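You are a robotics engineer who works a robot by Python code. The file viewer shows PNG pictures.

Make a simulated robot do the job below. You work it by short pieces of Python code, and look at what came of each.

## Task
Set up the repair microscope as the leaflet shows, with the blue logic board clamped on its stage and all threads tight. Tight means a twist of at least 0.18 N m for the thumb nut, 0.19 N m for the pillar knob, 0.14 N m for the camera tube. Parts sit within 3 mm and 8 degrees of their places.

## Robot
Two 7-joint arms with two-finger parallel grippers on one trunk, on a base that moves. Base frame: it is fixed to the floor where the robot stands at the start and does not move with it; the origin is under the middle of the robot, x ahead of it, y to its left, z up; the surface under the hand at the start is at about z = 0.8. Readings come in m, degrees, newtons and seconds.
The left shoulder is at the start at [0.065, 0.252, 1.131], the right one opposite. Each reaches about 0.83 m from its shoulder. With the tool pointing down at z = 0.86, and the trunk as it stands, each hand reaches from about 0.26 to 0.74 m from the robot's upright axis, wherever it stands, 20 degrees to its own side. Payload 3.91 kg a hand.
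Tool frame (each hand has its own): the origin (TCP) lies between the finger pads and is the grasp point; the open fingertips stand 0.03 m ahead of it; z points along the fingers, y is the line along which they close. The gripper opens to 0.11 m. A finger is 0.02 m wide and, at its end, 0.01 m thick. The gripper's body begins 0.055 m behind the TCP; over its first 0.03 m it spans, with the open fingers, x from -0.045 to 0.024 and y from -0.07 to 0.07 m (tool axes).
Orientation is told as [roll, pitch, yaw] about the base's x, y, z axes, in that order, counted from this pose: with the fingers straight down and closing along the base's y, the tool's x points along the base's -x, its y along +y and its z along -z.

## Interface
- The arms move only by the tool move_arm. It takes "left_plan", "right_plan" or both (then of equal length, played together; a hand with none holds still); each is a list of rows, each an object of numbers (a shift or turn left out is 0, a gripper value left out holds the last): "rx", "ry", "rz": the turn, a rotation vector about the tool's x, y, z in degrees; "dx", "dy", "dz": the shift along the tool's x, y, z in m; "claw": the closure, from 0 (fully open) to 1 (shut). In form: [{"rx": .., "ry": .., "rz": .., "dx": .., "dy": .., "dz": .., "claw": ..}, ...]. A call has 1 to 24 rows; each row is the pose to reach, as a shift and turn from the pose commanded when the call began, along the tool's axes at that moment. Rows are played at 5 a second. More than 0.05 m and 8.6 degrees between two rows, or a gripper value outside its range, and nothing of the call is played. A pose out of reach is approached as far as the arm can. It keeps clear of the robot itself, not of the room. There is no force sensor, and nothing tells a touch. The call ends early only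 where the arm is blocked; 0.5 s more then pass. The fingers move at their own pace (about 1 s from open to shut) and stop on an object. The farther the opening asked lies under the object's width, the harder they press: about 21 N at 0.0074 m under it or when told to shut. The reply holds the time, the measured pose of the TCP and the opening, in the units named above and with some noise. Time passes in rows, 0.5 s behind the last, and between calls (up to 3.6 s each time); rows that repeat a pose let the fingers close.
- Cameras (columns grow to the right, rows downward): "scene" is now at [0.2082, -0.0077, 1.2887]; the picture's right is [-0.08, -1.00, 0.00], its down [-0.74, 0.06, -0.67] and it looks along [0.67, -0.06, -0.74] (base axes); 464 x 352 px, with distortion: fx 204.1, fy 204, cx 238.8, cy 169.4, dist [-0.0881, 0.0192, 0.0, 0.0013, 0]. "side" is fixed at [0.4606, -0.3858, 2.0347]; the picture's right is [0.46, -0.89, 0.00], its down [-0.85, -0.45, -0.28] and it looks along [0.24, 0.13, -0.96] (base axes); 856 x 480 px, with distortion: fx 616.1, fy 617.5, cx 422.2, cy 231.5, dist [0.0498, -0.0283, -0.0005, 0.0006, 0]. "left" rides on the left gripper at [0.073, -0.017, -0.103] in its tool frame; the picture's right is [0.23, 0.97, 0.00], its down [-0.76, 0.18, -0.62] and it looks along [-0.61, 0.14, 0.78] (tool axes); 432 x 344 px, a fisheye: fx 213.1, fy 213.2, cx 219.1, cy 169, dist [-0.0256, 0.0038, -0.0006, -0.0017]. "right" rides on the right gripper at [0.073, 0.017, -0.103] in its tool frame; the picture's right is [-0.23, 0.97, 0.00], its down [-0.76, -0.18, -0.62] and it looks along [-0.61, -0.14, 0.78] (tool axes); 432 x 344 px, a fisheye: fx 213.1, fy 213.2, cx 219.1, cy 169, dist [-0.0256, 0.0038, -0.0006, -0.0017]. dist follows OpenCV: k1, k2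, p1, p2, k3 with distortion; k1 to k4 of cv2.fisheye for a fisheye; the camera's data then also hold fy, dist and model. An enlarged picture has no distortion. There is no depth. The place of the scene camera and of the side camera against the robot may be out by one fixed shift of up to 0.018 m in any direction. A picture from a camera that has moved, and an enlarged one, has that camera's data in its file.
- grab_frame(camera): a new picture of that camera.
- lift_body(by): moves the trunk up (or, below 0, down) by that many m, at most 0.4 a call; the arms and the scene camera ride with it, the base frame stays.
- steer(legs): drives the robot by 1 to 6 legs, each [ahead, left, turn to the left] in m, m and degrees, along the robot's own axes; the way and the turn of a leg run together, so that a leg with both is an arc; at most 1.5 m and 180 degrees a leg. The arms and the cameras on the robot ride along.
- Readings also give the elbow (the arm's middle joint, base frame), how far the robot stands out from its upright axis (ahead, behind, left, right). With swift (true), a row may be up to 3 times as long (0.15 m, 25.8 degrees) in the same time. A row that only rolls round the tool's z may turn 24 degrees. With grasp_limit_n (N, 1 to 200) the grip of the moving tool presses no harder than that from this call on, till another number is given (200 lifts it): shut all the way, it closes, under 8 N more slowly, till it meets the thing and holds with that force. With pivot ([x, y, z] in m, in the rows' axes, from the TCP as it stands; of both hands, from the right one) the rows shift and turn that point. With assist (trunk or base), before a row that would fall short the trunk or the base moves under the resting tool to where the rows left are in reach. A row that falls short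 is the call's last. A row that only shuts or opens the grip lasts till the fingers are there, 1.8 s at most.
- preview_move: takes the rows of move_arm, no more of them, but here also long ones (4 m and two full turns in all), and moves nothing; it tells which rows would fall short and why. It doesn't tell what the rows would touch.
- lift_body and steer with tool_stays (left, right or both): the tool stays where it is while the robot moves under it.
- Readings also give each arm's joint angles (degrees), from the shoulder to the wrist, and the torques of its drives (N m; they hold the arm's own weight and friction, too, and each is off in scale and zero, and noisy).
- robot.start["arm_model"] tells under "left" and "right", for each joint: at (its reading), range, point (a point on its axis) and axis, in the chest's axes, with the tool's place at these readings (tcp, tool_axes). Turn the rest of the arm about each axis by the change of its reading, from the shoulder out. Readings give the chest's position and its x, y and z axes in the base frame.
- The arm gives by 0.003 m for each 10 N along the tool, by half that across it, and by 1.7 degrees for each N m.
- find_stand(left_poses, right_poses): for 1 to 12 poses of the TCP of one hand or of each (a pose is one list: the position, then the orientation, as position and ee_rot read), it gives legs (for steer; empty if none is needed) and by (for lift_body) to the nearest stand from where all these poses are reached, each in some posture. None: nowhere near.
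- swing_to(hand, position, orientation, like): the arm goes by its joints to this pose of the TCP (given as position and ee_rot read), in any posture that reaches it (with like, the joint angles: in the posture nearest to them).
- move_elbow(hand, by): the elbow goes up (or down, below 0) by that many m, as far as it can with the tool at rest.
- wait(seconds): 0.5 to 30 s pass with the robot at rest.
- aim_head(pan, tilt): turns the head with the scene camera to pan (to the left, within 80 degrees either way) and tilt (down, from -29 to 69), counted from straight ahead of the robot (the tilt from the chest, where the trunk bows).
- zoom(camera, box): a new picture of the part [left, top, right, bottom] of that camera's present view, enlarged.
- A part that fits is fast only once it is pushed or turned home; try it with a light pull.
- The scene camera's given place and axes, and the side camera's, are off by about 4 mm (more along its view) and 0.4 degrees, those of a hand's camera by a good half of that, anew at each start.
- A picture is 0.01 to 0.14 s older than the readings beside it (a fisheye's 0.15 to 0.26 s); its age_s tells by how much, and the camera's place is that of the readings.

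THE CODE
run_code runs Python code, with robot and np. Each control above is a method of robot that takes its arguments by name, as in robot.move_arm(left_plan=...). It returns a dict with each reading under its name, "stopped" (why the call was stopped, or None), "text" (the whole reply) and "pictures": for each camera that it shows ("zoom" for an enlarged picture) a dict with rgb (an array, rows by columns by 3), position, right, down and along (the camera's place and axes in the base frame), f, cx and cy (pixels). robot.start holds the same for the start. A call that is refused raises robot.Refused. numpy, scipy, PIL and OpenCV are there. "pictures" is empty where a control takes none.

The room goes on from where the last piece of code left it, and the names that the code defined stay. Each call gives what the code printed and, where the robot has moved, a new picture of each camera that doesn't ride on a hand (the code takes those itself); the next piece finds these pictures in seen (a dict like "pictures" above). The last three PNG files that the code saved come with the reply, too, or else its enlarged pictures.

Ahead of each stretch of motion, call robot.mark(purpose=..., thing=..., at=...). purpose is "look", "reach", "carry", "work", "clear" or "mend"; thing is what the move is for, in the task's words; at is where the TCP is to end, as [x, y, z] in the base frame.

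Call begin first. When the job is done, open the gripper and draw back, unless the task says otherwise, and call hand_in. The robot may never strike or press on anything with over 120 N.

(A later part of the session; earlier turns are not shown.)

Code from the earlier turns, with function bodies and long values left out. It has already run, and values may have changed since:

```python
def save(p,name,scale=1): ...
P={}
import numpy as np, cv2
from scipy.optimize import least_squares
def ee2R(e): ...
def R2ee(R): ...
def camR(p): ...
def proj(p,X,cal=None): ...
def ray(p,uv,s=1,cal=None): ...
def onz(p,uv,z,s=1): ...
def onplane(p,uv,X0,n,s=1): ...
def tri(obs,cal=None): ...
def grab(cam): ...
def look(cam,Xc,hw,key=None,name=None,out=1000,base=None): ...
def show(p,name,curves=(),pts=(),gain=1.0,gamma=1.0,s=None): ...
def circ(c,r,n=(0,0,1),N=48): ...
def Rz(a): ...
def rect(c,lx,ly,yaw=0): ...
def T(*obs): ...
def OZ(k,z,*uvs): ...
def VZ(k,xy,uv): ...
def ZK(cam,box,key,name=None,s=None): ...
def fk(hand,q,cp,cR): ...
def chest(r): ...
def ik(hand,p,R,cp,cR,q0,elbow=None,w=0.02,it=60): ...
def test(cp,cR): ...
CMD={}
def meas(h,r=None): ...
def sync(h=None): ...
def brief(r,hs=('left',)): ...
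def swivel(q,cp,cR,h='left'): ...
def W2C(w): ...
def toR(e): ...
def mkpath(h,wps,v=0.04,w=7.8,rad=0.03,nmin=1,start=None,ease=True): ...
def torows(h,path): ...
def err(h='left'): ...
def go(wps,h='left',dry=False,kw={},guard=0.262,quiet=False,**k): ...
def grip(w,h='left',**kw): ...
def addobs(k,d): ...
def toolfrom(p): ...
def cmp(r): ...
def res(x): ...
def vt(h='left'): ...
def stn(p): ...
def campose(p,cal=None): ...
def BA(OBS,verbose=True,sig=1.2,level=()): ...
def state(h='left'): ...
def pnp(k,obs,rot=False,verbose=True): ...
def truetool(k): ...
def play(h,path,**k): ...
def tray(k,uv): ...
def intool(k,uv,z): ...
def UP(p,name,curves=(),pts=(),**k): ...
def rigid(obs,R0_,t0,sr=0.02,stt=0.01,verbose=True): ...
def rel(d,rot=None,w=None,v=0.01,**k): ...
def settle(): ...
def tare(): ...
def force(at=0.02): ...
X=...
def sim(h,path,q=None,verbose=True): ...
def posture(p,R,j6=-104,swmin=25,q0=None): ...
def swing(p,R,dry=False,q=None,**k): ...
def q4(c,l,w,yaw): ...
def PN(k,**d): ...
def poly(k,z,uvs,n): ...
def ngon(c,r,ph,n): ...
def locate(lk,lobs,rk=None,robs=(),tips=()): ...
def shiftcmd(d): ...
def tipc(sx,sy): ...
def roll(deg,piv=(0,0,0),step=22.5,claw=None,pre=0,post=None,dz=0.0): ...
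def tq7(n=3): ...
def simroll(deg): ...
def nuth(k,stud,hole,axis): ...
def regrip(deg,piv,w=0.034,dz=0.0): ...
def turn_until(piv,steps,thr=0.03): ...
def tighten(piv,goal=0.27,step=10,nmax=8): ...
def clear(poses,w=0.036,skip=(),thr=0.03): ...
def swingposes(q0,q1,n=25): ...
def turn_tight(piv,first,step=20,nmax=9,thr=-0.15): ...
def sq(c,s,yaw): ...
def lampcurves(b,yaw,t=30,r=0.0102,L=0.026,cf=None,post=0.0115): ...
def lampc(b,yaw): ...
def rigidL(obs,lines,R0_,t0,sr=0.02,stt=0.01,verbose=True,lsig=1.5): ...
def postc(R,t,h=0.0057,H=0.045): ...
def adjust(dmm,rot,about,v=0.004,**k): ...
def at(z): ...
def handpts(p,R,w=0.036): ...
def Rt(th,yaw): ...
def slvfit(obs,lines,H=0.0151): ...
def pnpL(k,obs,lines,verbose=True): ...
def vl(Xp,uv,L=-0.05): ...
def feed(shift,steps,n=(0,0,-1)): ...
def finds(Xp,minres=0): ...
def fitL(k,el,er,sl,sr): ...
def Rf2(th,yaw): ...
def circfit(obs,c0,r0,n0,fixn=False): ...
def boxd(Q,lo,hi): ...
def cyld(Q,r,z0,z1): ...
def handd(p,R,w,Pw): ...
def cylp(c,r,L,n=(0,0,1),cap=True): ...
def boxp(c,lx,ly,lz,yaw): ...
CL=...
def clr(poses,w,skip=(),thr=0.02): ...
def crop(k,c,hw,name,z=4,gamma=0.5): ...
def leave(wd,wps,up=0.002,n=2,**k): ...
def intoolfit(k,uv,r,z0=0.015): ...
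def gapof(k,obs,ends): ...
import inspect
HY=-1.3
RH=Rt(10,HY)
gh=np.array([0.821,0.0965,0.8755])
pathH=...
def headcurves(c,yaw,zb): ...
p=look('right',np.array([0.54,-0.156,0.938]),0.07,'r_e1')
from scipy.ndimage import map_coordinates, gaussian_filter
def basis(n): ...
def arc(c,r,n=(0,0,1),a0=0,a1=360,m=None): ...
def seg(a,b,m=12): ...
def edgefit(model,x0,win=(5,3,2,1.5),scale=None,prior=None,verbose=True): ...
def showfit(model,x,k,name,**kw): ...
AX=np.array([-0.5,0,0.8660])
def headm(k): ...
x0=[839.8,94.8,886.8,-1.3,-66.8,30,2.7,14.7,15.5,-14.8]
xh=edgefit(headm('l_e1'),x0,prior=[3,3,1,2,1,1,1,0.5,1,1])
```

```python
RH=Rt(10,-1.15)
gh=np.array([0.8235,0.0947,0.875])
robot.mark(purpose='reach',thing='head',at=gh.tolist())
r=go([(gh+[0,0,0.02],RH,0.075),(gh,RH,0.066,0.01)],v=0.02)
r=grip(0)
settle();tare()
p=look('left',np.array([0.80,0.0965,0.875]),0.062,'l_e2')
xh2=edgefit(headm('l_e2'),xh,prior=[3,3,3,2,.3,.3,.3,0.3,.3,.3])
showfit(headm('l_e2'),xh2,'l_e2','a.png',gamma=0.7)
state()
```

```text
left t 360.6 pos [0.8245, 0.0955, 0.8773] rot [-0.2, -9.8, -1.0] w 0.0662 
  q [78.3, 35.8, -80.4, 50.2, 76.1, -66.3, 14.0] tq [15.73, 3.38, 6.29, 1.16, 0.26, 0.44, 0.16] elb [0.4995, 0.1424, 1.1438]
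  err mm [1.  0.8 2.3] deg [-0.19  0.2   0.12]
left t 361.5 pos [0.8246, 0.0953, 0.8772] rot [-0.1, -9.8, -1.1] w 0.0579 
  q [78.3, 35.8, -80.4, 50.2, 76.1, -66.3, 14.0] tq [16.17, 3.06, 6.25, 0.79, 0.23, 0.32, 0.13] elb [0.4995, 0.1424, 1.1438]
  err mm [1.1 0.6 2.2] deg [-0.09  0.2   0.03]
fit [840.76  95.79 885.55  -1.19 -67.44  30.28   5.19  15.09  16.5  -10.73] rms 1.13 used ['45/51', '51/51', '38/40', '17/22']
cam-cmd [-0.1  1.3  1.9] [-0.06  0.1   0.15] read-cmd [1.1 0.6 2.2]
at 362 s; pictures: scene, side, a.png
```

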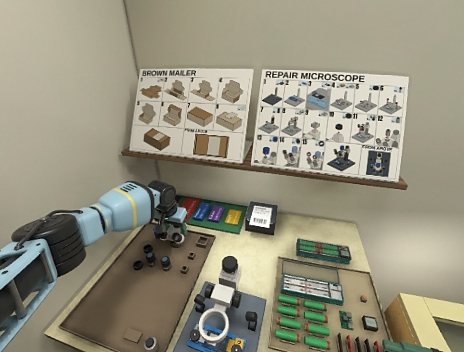

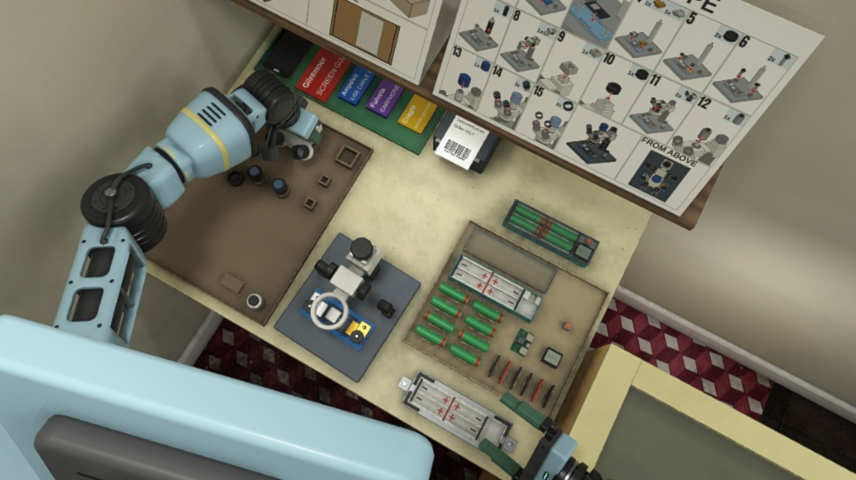

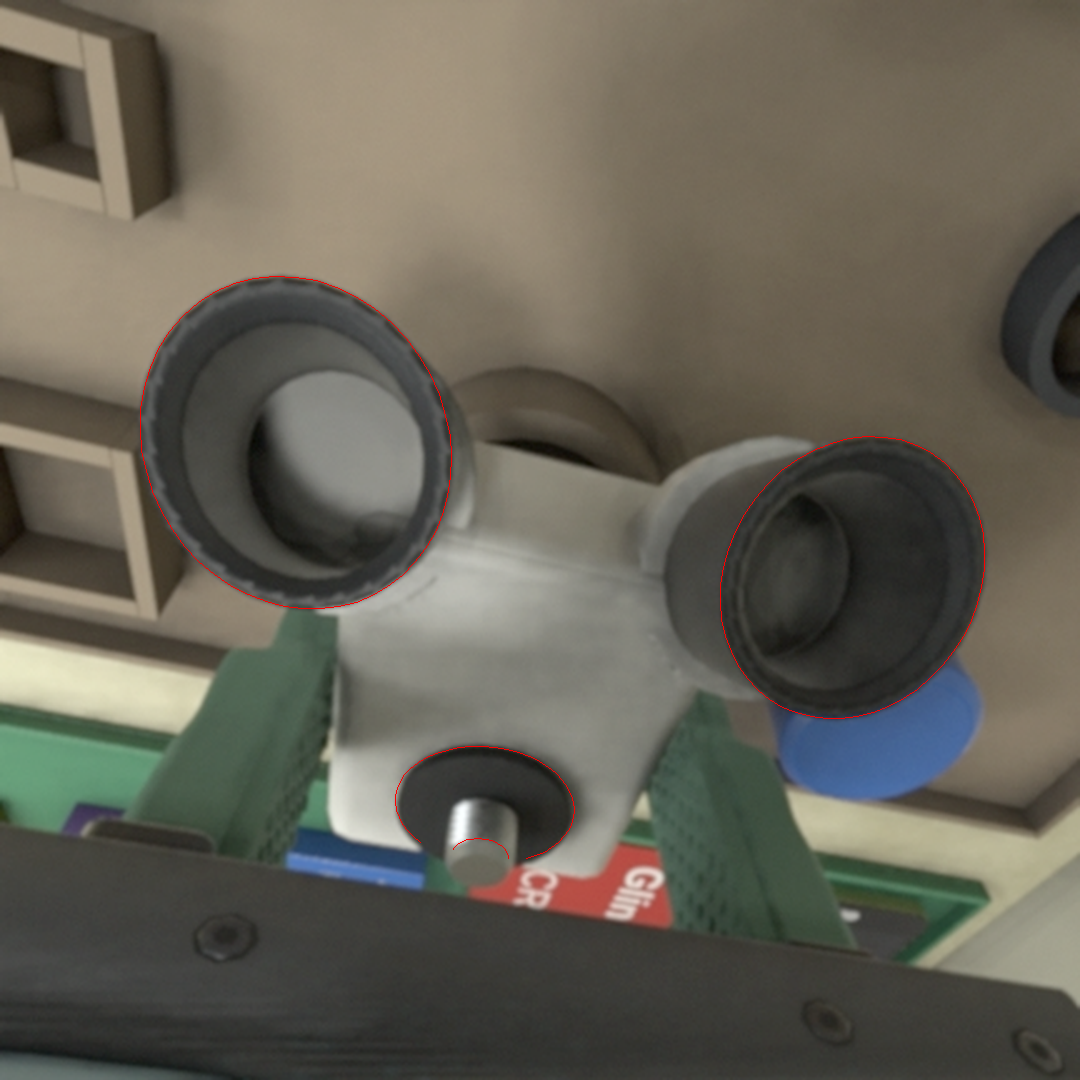

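```python
p=look('side',np.array([0.527,-0.156,0.938]),0.042,'sd_e2');show(p,'a.png',gamma=1.3)
p=look('right',np.array([0.527,-0.156,0.934]),0.04,'r_e2');show(p,'b.png',gamma=1.2)
p=look('scene',np.array([0.527,-0.156,0.934]),0.05,'sc_e2');show(p,'c.png',gamma=1.2)
```

```text
at 362 s; pictures: a.png, b.png, c.png
```

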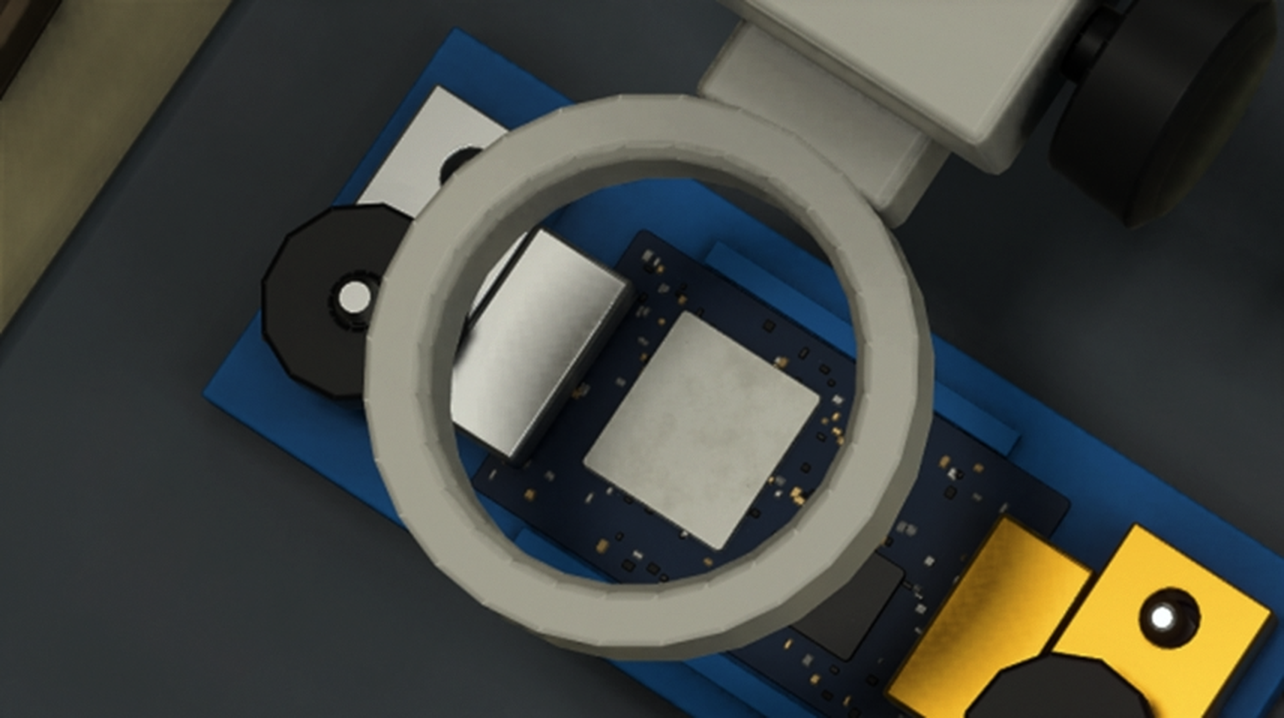

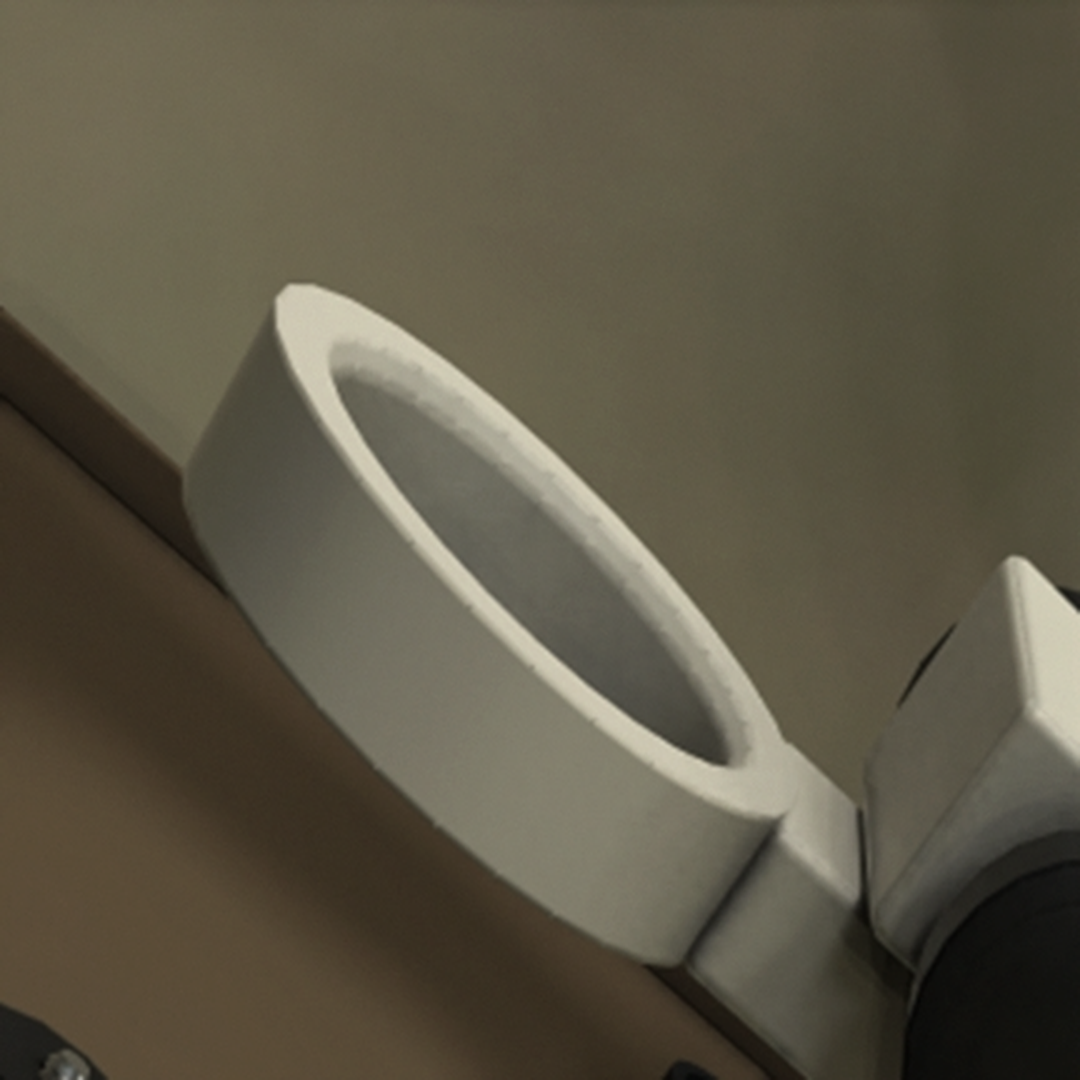

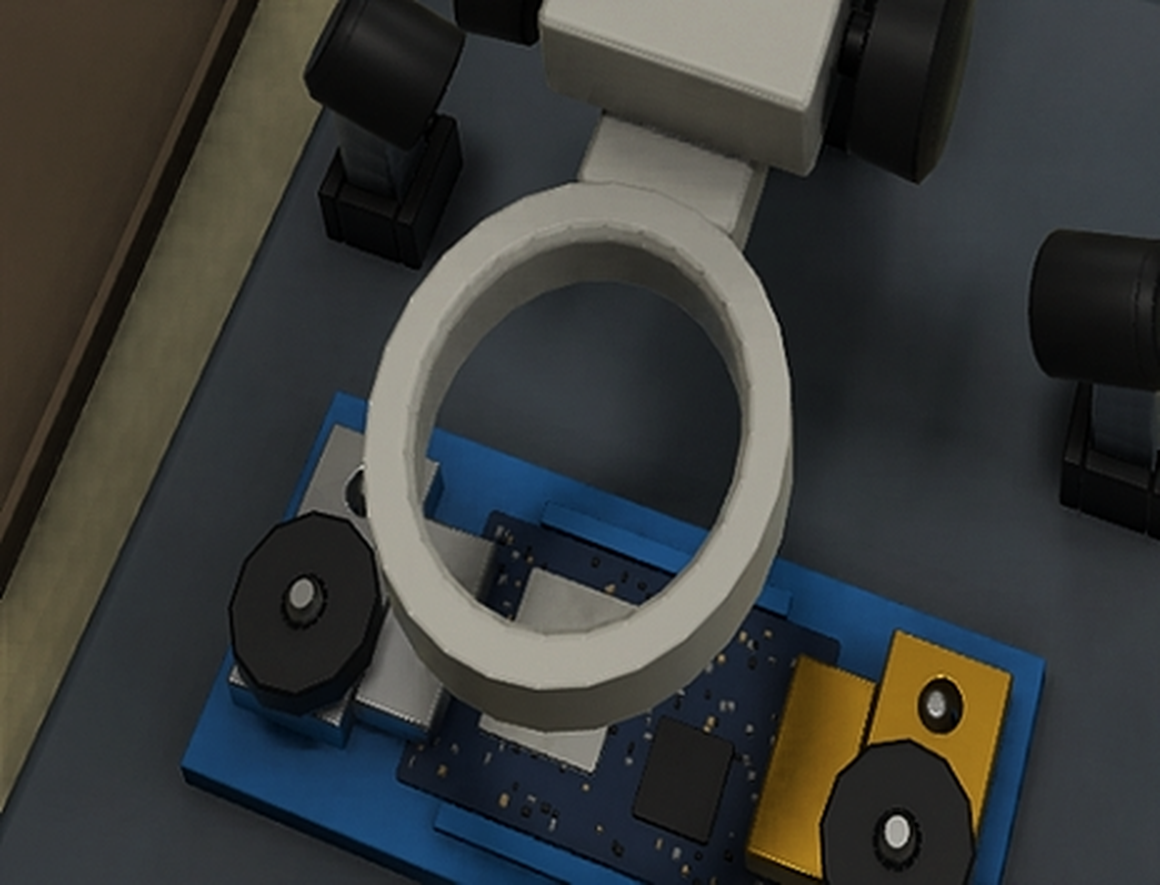

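```python
def ringm(x):
    c=x[:3]/1000
    return [('sd_e2',arc(c,x[3]/1000,a0=40,a1=320),0),('r_e2',arc(c,x[3]/1000,a0=40,a1=330),0),('r_e2',arc(c,x[4]/1000,a0=200,a1=340),0),('sd_e2',arc(c-[0,0,0.002],x[5]/1000,a0=200,a1=320),0)]
xr=edgefit(ringm,[525.8,-156,938,32.8,26.3,24.5],win=(6,4,2,1.5))
showfit(ringm,xr,'sd_e2','a.png');showfit(ringm,xr,'r_e2','b.png')
print(basis((0,0,1)))
```

```text
fit [ 525.31 -156.03  937.75   32.85   28.22   25.26] rms 0.37 used ['40/40', '9/41', '16/20', '17/17']
(array([1., 0., 0.]), array([0., 1., 0.]), array([0., 0., 1.]))
at 362 s; pictures: a.png, b.png
```

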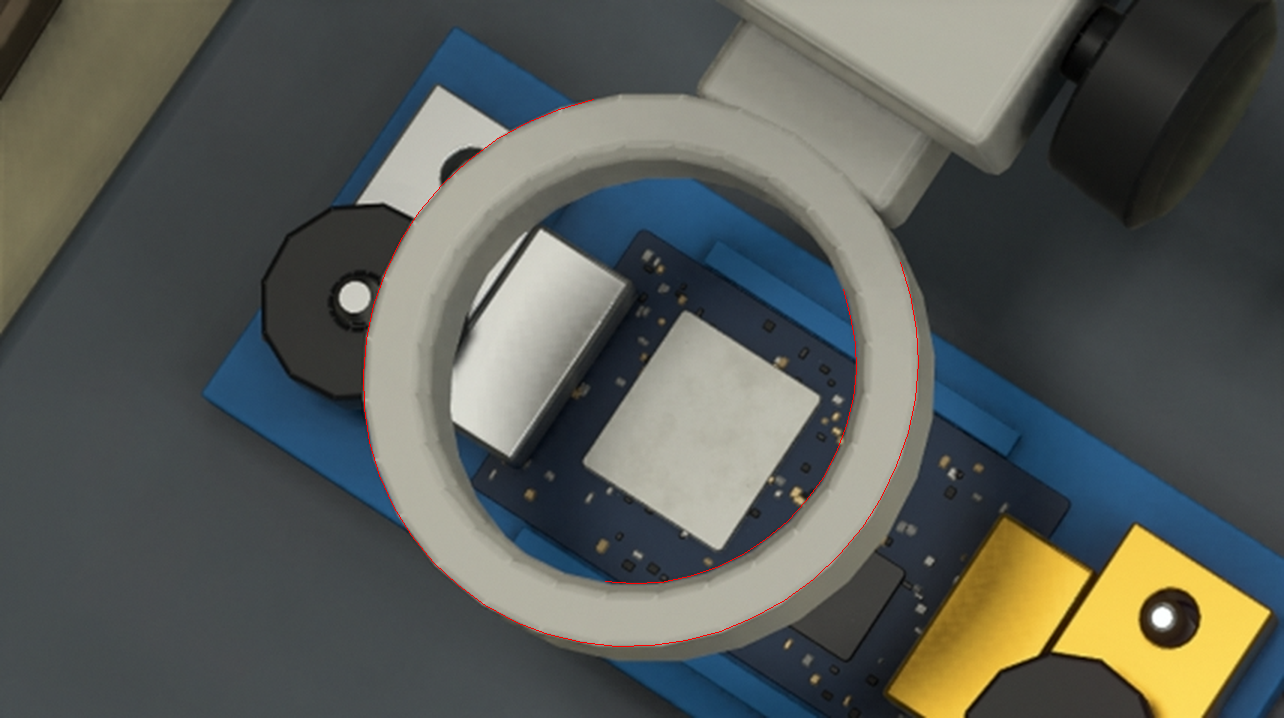

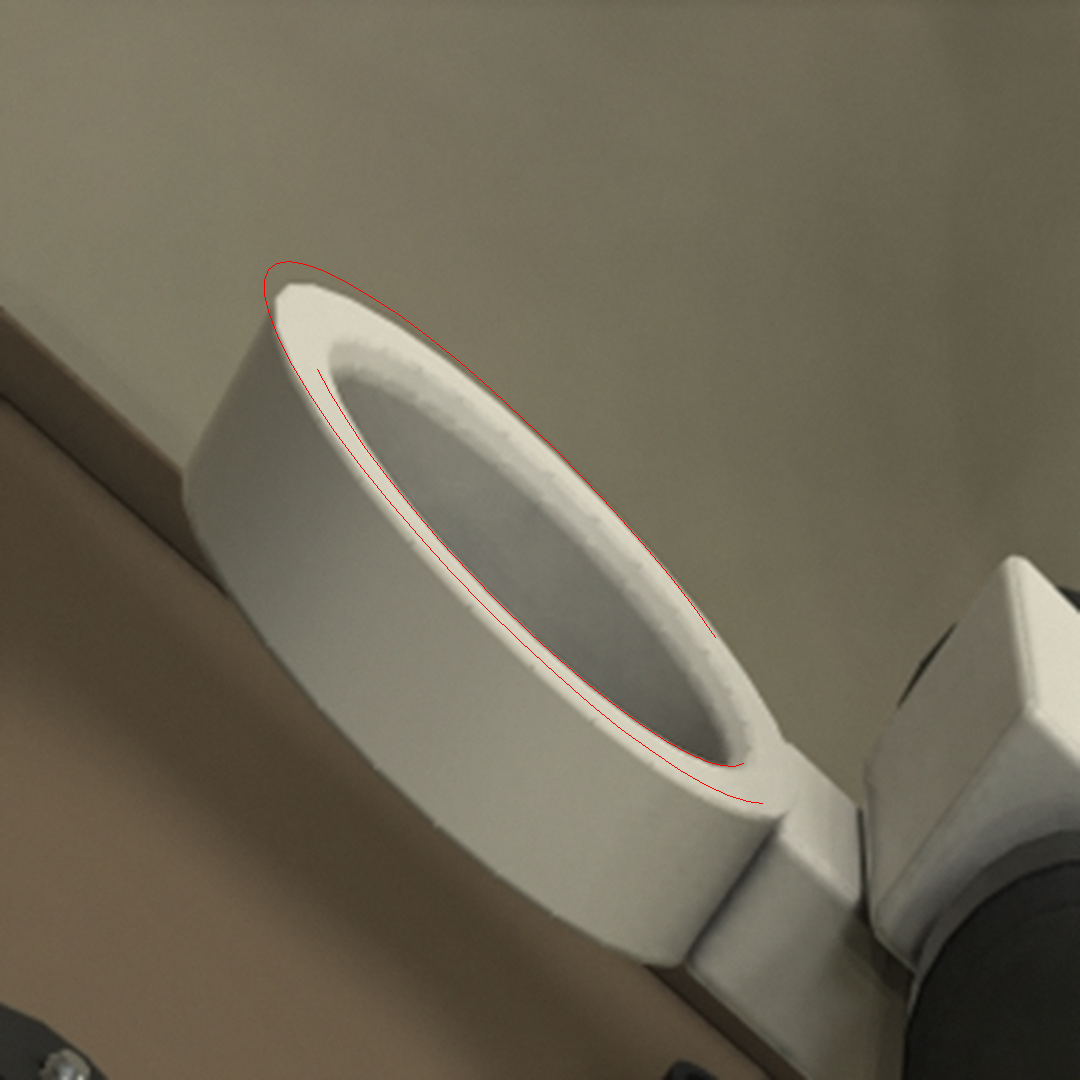

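```python
X['ring']=np.array([0.5254,-0.156,0.9379])
p0,R0_=CMD['left']
RH2=Rt(10,-4.4)
tgt=X['ring']+Rz(-4.5)@np.array([0.003,0,0.074+0.008])
pathC=mkpath('left',[(p0+[0,0,0.02],R0_,None,0.012),(p0+[0,0,0.075],R0_,None,0.028),(np.array([0.70,0.03,1.04]),Rt(10,-3)),(np.array([0.57,-0.085,1.062]),RH2),(tgt+[0,0,0.04],RH2,None,0.03),(tgt,RH2,None,0.014)])
print(len(pathC));q=sim('left',pathC)
print([ (np.round(a,3).tolist()) for a,b,c in pathC])
```

```text
19
sim left rows 19 err 0.0000 elbow ymax 0.235 zmin 1.146 end [0.502 0.154 1.181] q [ 86.  38. -84. 136.  70. -96.  91.] j6 -98..-67 j7 15..92 j2min 37
[[0.824, 0.095, 0.881], [0.823, 0.095, 0.892], [0.824, 0.095, 0.915], [0.821, 0.093, 0.942], [0.8, 0.082, 0.967], [0.771, 0.067, 0.988], [0.743, 0.052, 1.009], [0.714, 0.037, 1.029], [0.685, 0.017, 1.042], [0.657, -0.008, 1.047], [0.628, -0.034, 1.052], [0.6, -0.059, 1.057], [0.573, -0.085, 1.061], [0.556, -0.109, 1.061], [0.542, -0.134, 1.061], [0.53, -0.153, 1.053], [0.528, -0.156, 1.04], [0.528, -0.156, 1.027], [0.528, -0.156, 1.02]]
at 362 s; pictures: none, as the robot has not moved
```

```python
robot.mark(purpose='carry',thing='head',at=(tgt-[0,0,0.045]).tolist())
r=play('left',pathC)
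settle();state()
p=look('left',X['ring']+[-0.015,0,0.02],0.065,'l_e3');show(p,'a.png',gamma=0.7,curves=[arc(X['ring'],0.03285)])
p=look('right',X['ring']+[0.0,0,0.03],0.065,'r_e3');show(p,'b.png',gamma=0.7,curves=[arc(X['ring'],0.03285)])
p=look('scene',X['ring']+[0.0,0,0.02],0.07,'sc_e3');show(p,'c.png',gamma=0.7,curves=[arc(X['ring'],0.03285)])
```

```text
left t 366.2 pos [0.5296, -0.1565, 1.0207] rot [0.2, -10.0, -4.2] w 0.0579 
  q [86.1, 38.3, -84.4, 135.8, 69.9, -96.1, 91.1] tq [11.13, -0.1, 8.69, 1.12, 0.03, 0.25, 0.08] elb [0.4995, 0.1515, 1.1814]
  err mm [ 1.21 -0.26  0.8 ] deg [ 0.2  -0.01  0.23]
cam-cmd [-0.3  1.5 -0.2] [0.12 0.06 0.09] read-cmd [ 1.  -0.3  0.8]
at 367 s; pictures: scene, side, a.png, b.png, c.png
```

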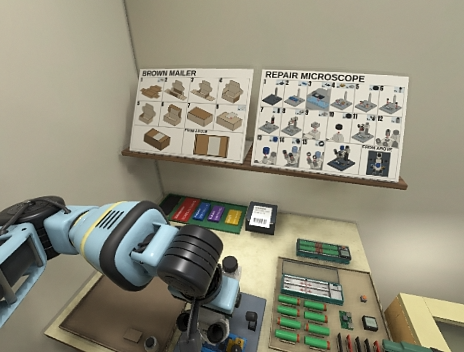

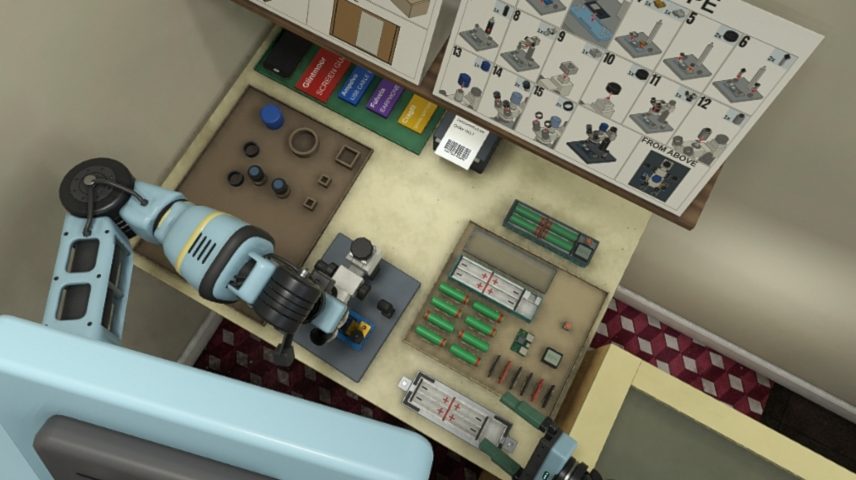

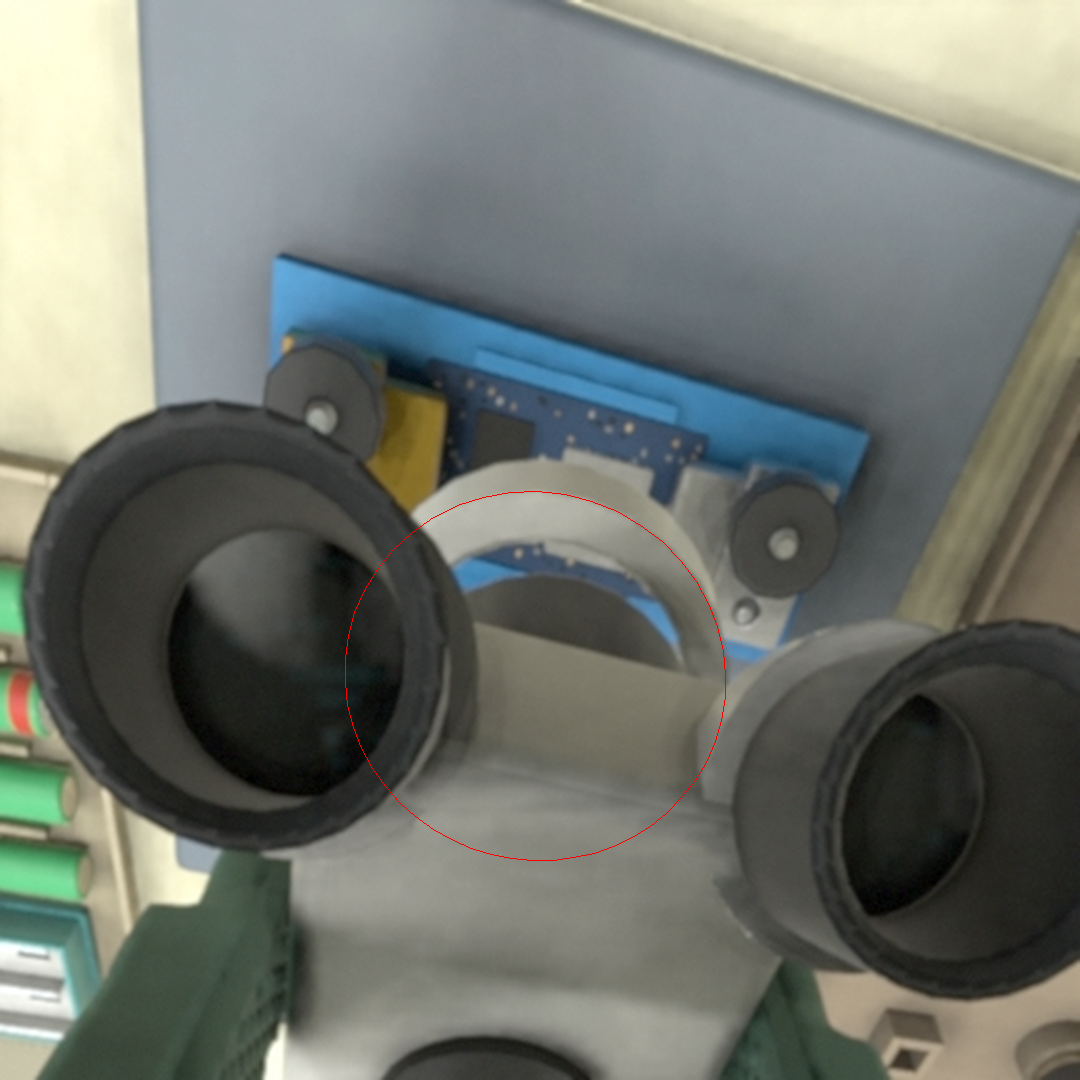

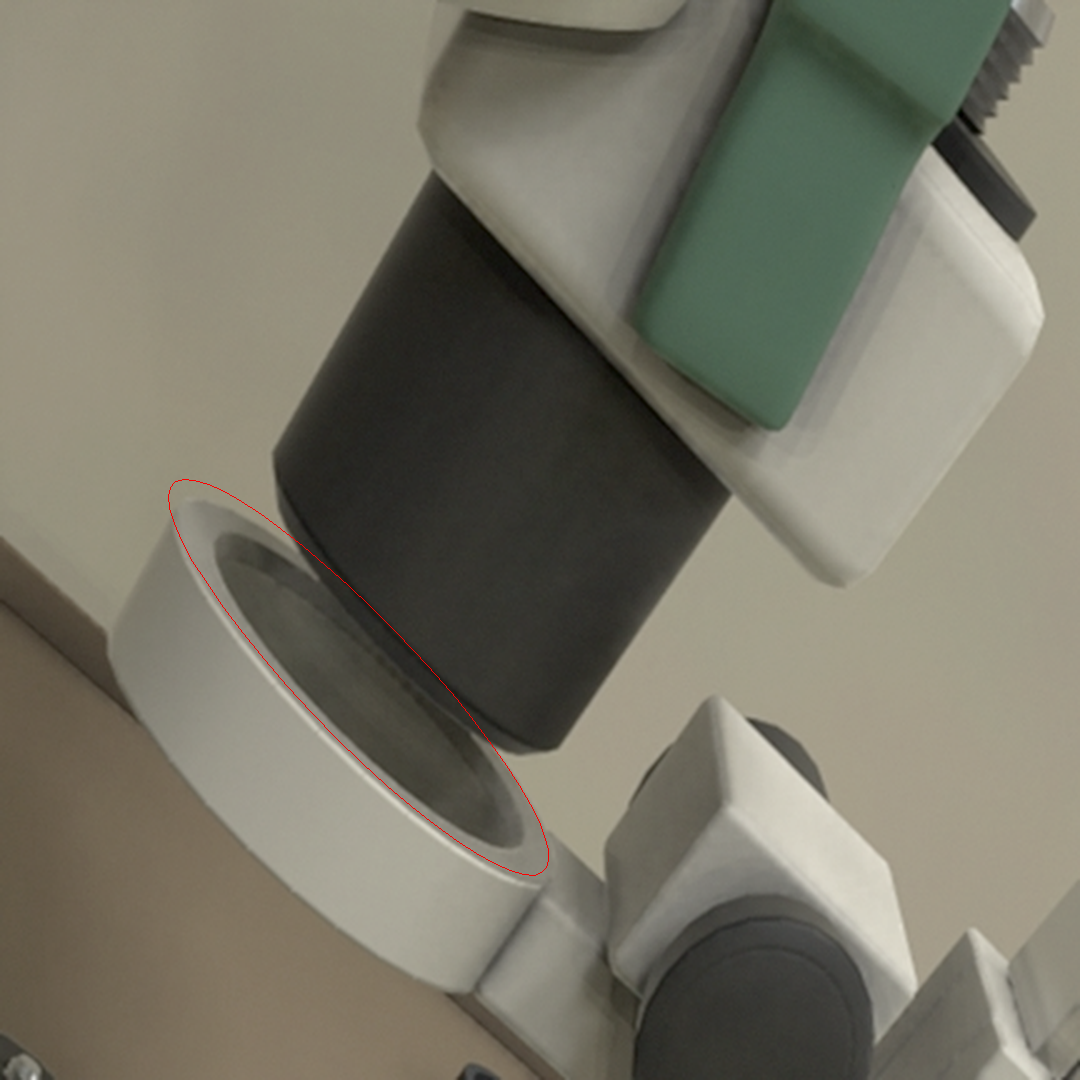

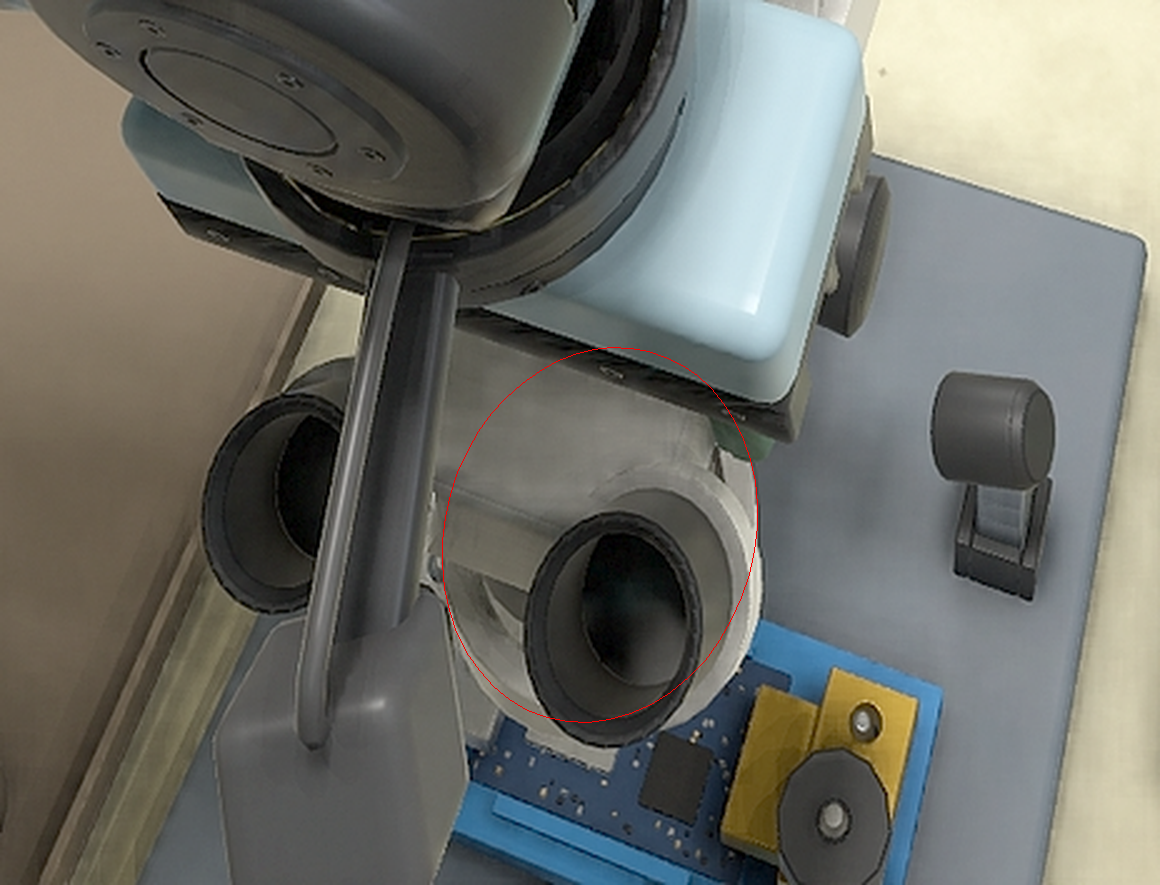

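```python
print(campose(P['r_e3']))
def cpos(k): return np.array(campose(P[k])[0])
def sil(k,c,n,r,t0,t1,side,m=14):
    n=np.array(n,float);n/=np.linalg.norm(n);v=cpos(k)-c;v=v-n*(v@n);D=np.linalg.norm(v);u=v/D;w=np.cross(n,u)
    ca=r/D;o=r*(ca*u+side*np.sqrt(1-ca*ca)*w)
    return seg(c+o+n*t0,c+o+n*t1,m)
RG=X['ring']
def mh(kl,kr):
    def m(x):
        dl=x[0:3]/1000;dr=x[3:6]/1000;b=RG+x[6:9]/1000;rb=x[9]/1000;n=np.array([np.radians(x[10]),0,1]);hb=x[11]/1000
        return [(kr,arc(RG+dr,0.03285,a0=110,a1=320),0),(kr,arc(RG+dr-[0,0,hb],0.03285,a0=200,a1=310),0),
                (kr,sil(kr,RG+dr,(0,0,1),0.03285,-0.015,-0.002,-1,8),0),
                (kr,sil(kr,b+dr,n,rb,0.004,0.036,1),0),(kr,sil(kr,b+dr,n,rb,0.004,0.036,-1),0),
                (kl,arc(RG+dl-[0,0,hb],0.03285,a0=135,a1=205),0),(kl,arc(RG+dl-[0,0,0.002],0.0252,a0=95,a1=195),0),
                (kl,arc(b+dl+[0,0,0.003],rb,a0=118,a1=200),0)]
    return m
m=mh('l_e3','r_e3')
x0=np.array([0,0,0, 2,2,-1.0, 2.5,0,8, 24.7,0,18])
showfit(m,x0,'l_e3','a.png',gamma=0.7);showfit(m,x0,'r_e3','b.png',gamma=0.7)
```

```text
(array([[ 0.814 ,  0.333 ,  0.476 ],
       [ 0.0104, -0.8276,  0.5612],
       [ 0.5808, -0.4519, -0.6771]]), array([ 0.4335, -0.5968,  1.0311]))
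Traceback (most recent call last):
  File "code227", line 20, in <module>
    showfit(m,x0,'l_e3','a.png',gamma=0.7);showfit(m,x0,'r_e3','b.png',gamma=0.7)
                                           ~~~~~~~^^^^^^^^^^^^^^^^^^^^^^^^^^^^^^^
  File "code221", line 31, in showfit
    def showfit(model,x,k,name,**kw): show(P[k],name,curves=[pts for kk,pts,pol in model(x) if kk==k],**kw)
                                      ~~~~^^^^^^^^^^^^^^^^^^^^^^^^^^^^^^^^^^^^^^^^^^^^^^^^^^^^^^^^^^^^^^^^^
ValueError: incorrect coordinate type
at 367 s; pictures: a.png
```

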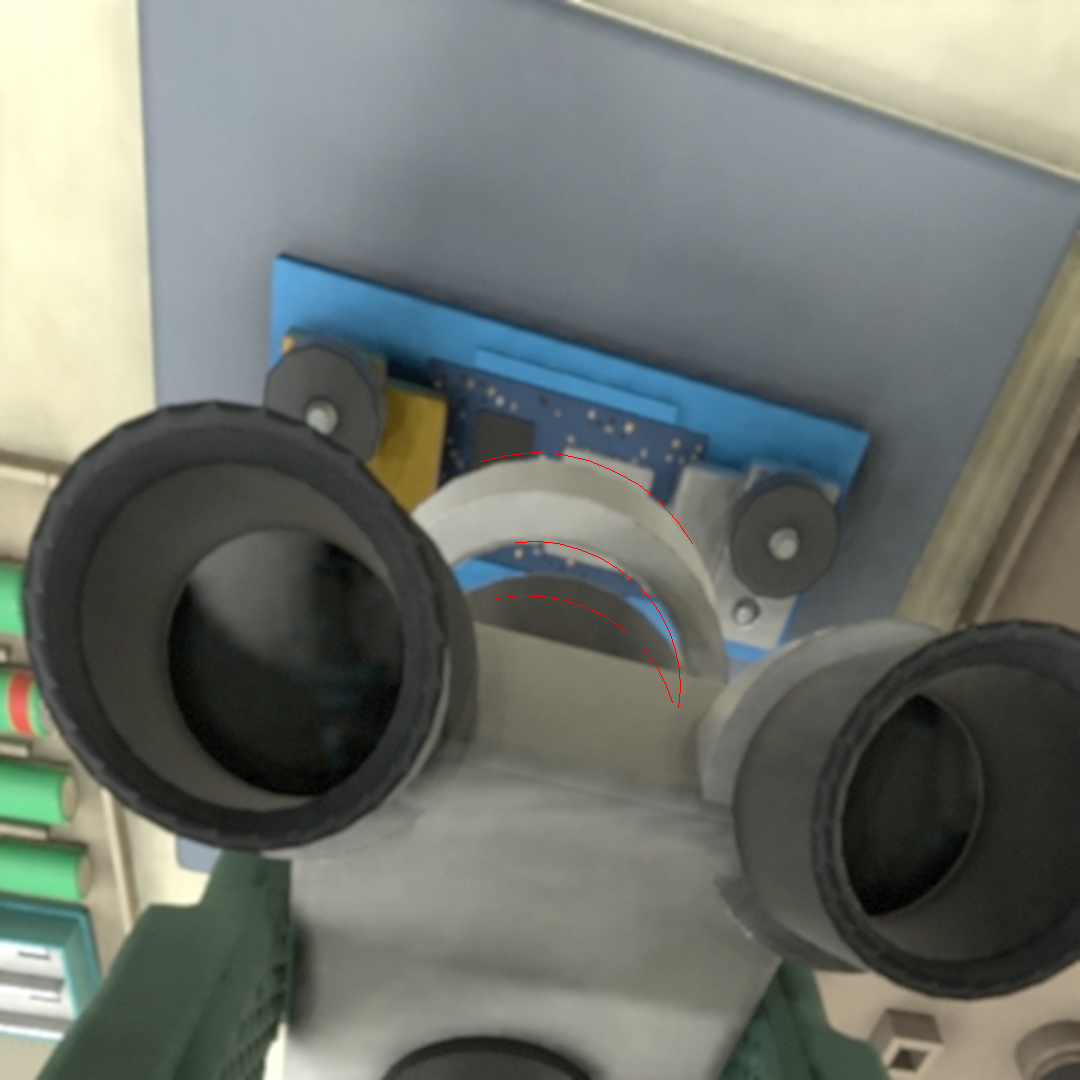

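```python
def cpos(k): return np.array(campose(P[k])[1])
def mh(kl,kr):
    def m(x):
        dl=x[0:3]/1000;dr=x[3:6]/1000;b=RG+x[6:9]/1000;rb=x[9]/1000;n=np.array([np.radians(x[10]),0,1]);hb=x[11]/1000
        return [(kr,arc(RG+dr,0.03285,a0=140,a1=320),0),(kr,arc(RG+dr-[0,0,hb],0.03285,a0=200,a1=310),0),
                (kr,sil(kr,RG+dr,(0,0,1),0.03285,-0.015,-0.002,-1,8),0),
                (kr,sil(kr,b+dr,n,rb,0.004,0.033,1),0),(kr,sil(kr,b+dr,n,rb,0.004,0.033,-1),0),
                (kl,arc(RG+dl-[0,0,hb],0.03285,a0=140,a1=215),0),(kl,arc(RG+dl-[0,0,0.002],0.0252,a0=100,a1=215),0),
                (kl,arc(b+dl+[0,0,0.003],rb,a0=110,a1=205),0)]
    return m
m=mh('l_e3','r_e3')
x0=np.array([0,0,0, 2,2,-1.0, 0,0,6, 24.7,0,17])
showfit(m,x0,'l_e3','a.png',gamma=0.7);showfit(m,x0,'r_e3','b.png',gamma=0.7)
```

```text
at 367 s; pictures: a.png, b.png
```

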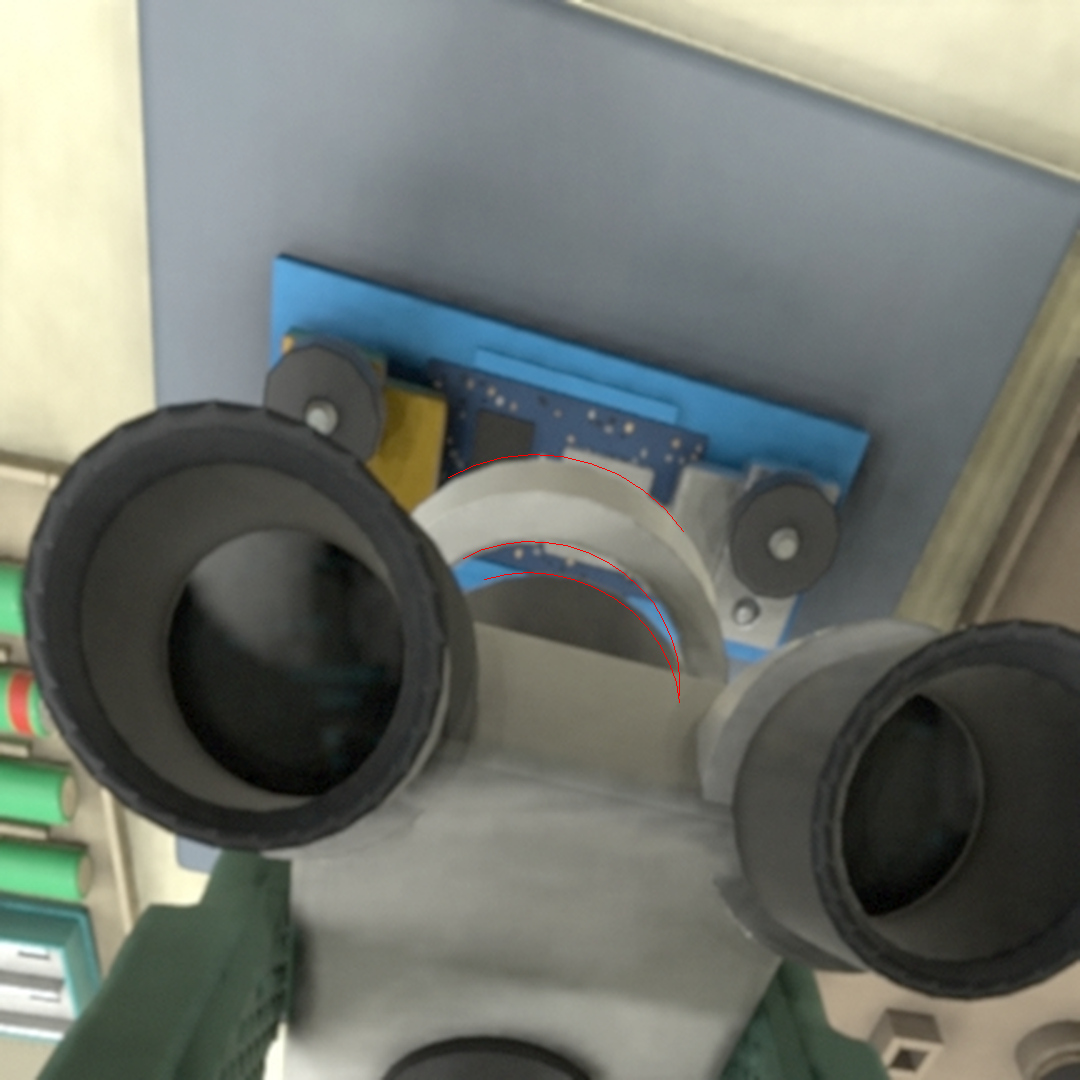

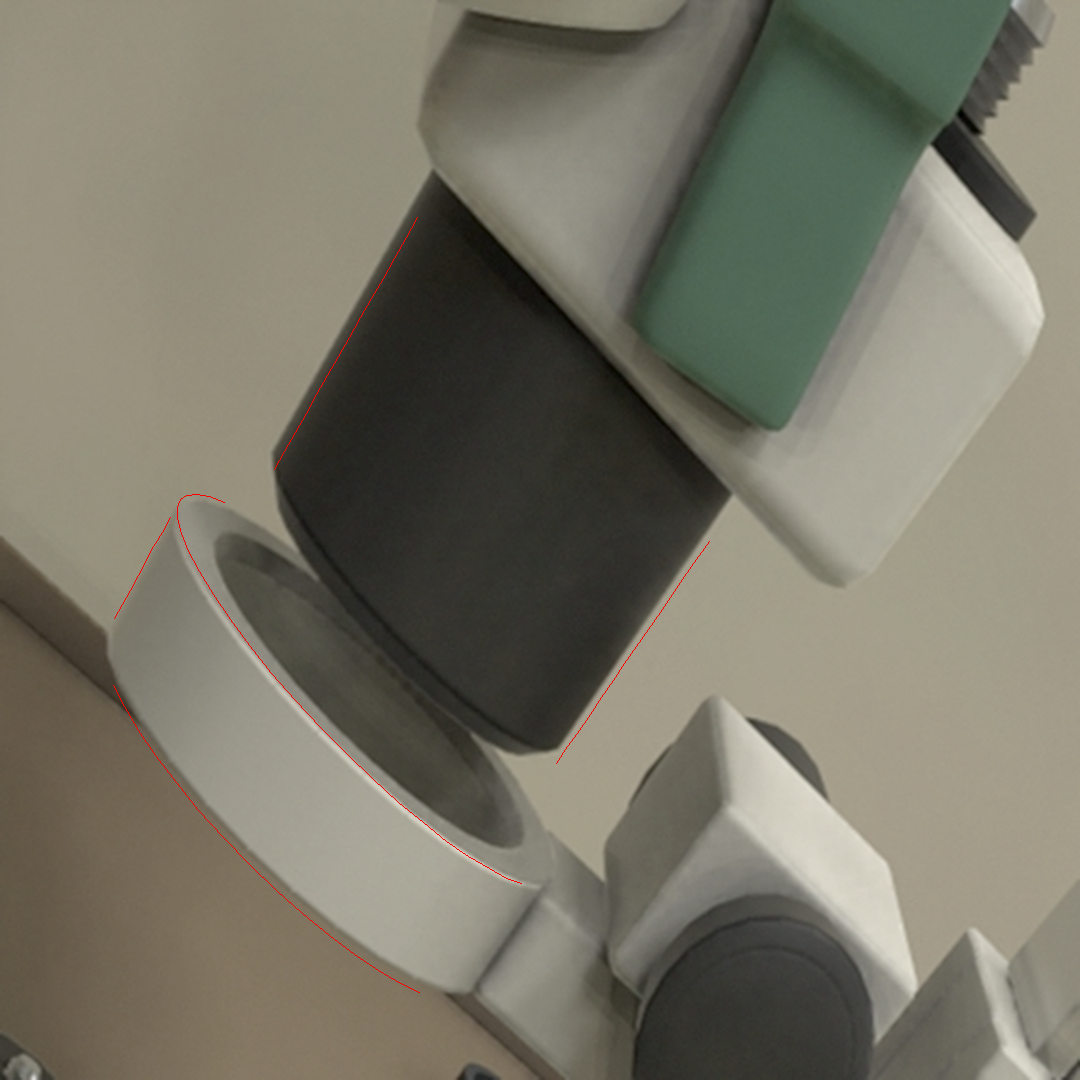

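```python
def mh(kl,kr):
    def m(x):
        dl=x[0:3]/1000;dr=x[3:6]/1000;b=RG+x[6:9]/1000;rb=x[9]/1000;n=np.array([np.radians(x[10]),0,1]);hb=x[11]/1000
        return [(kr,arc(RG+dr,0.03285,a0=125,a1=175),0),(kr,arc(RG+dr,0.0272,a0=180,a1=325),0),(kr,arc(RG+dr-[0,0,hb],0.03285,a0=200,a1=310),0),
                (kr,sil(kr,RG+dr,(0,0,1),0.03285,-0.015,-0.002,-1,8),0),
                (kr,sil(kr,b+dr,n,rb,0.001,0.030,1),0),(kr,sil(kr,b+dr,n,rb,0.001,0.030,-1),0),
                (kr,arc(b+dr-[0,0,0.0025],rb-0.0025,a0=200,a1=320),0),
                (kl,arc(RG+dl-[0,0,hb],0.03285,a0=140,a1=215),0),(kl,arc(RG+dl-[0,0,0.002],0.0252,a0=100,a1=215),0),
                (kl,arc(b+dl,rb,a0=110,a1=205),0)]
    return m
m=mh('l_e3','r_e3')
x0=np.array([0,0,0, 1.5,2,-1.3, -0.5,0,11, 24.7,0,16])
x=edgefit(m,x0,win=(3,2,1.5),prior=[2,2,1,2,1.5,2,5,5,5,1,2,1])
showfit(m,x,'l_e3','a.png',gamma=0.7);showfit(m,x,'r_e3','b.png',gamma=0.7)
```

```text
fit [ 0.22  0.12  0.14  3.07  9.42 -2.55 -0.36  1.41 11.13 25.3  -0.05 16.03] rms 0.54 used ['3/7', '20/20', '13/15', '8/8', '14/14', '14/14', '17/17', '9/10', '8/16', '11/13']
at 367 s; pictures: a.png, b.png
```

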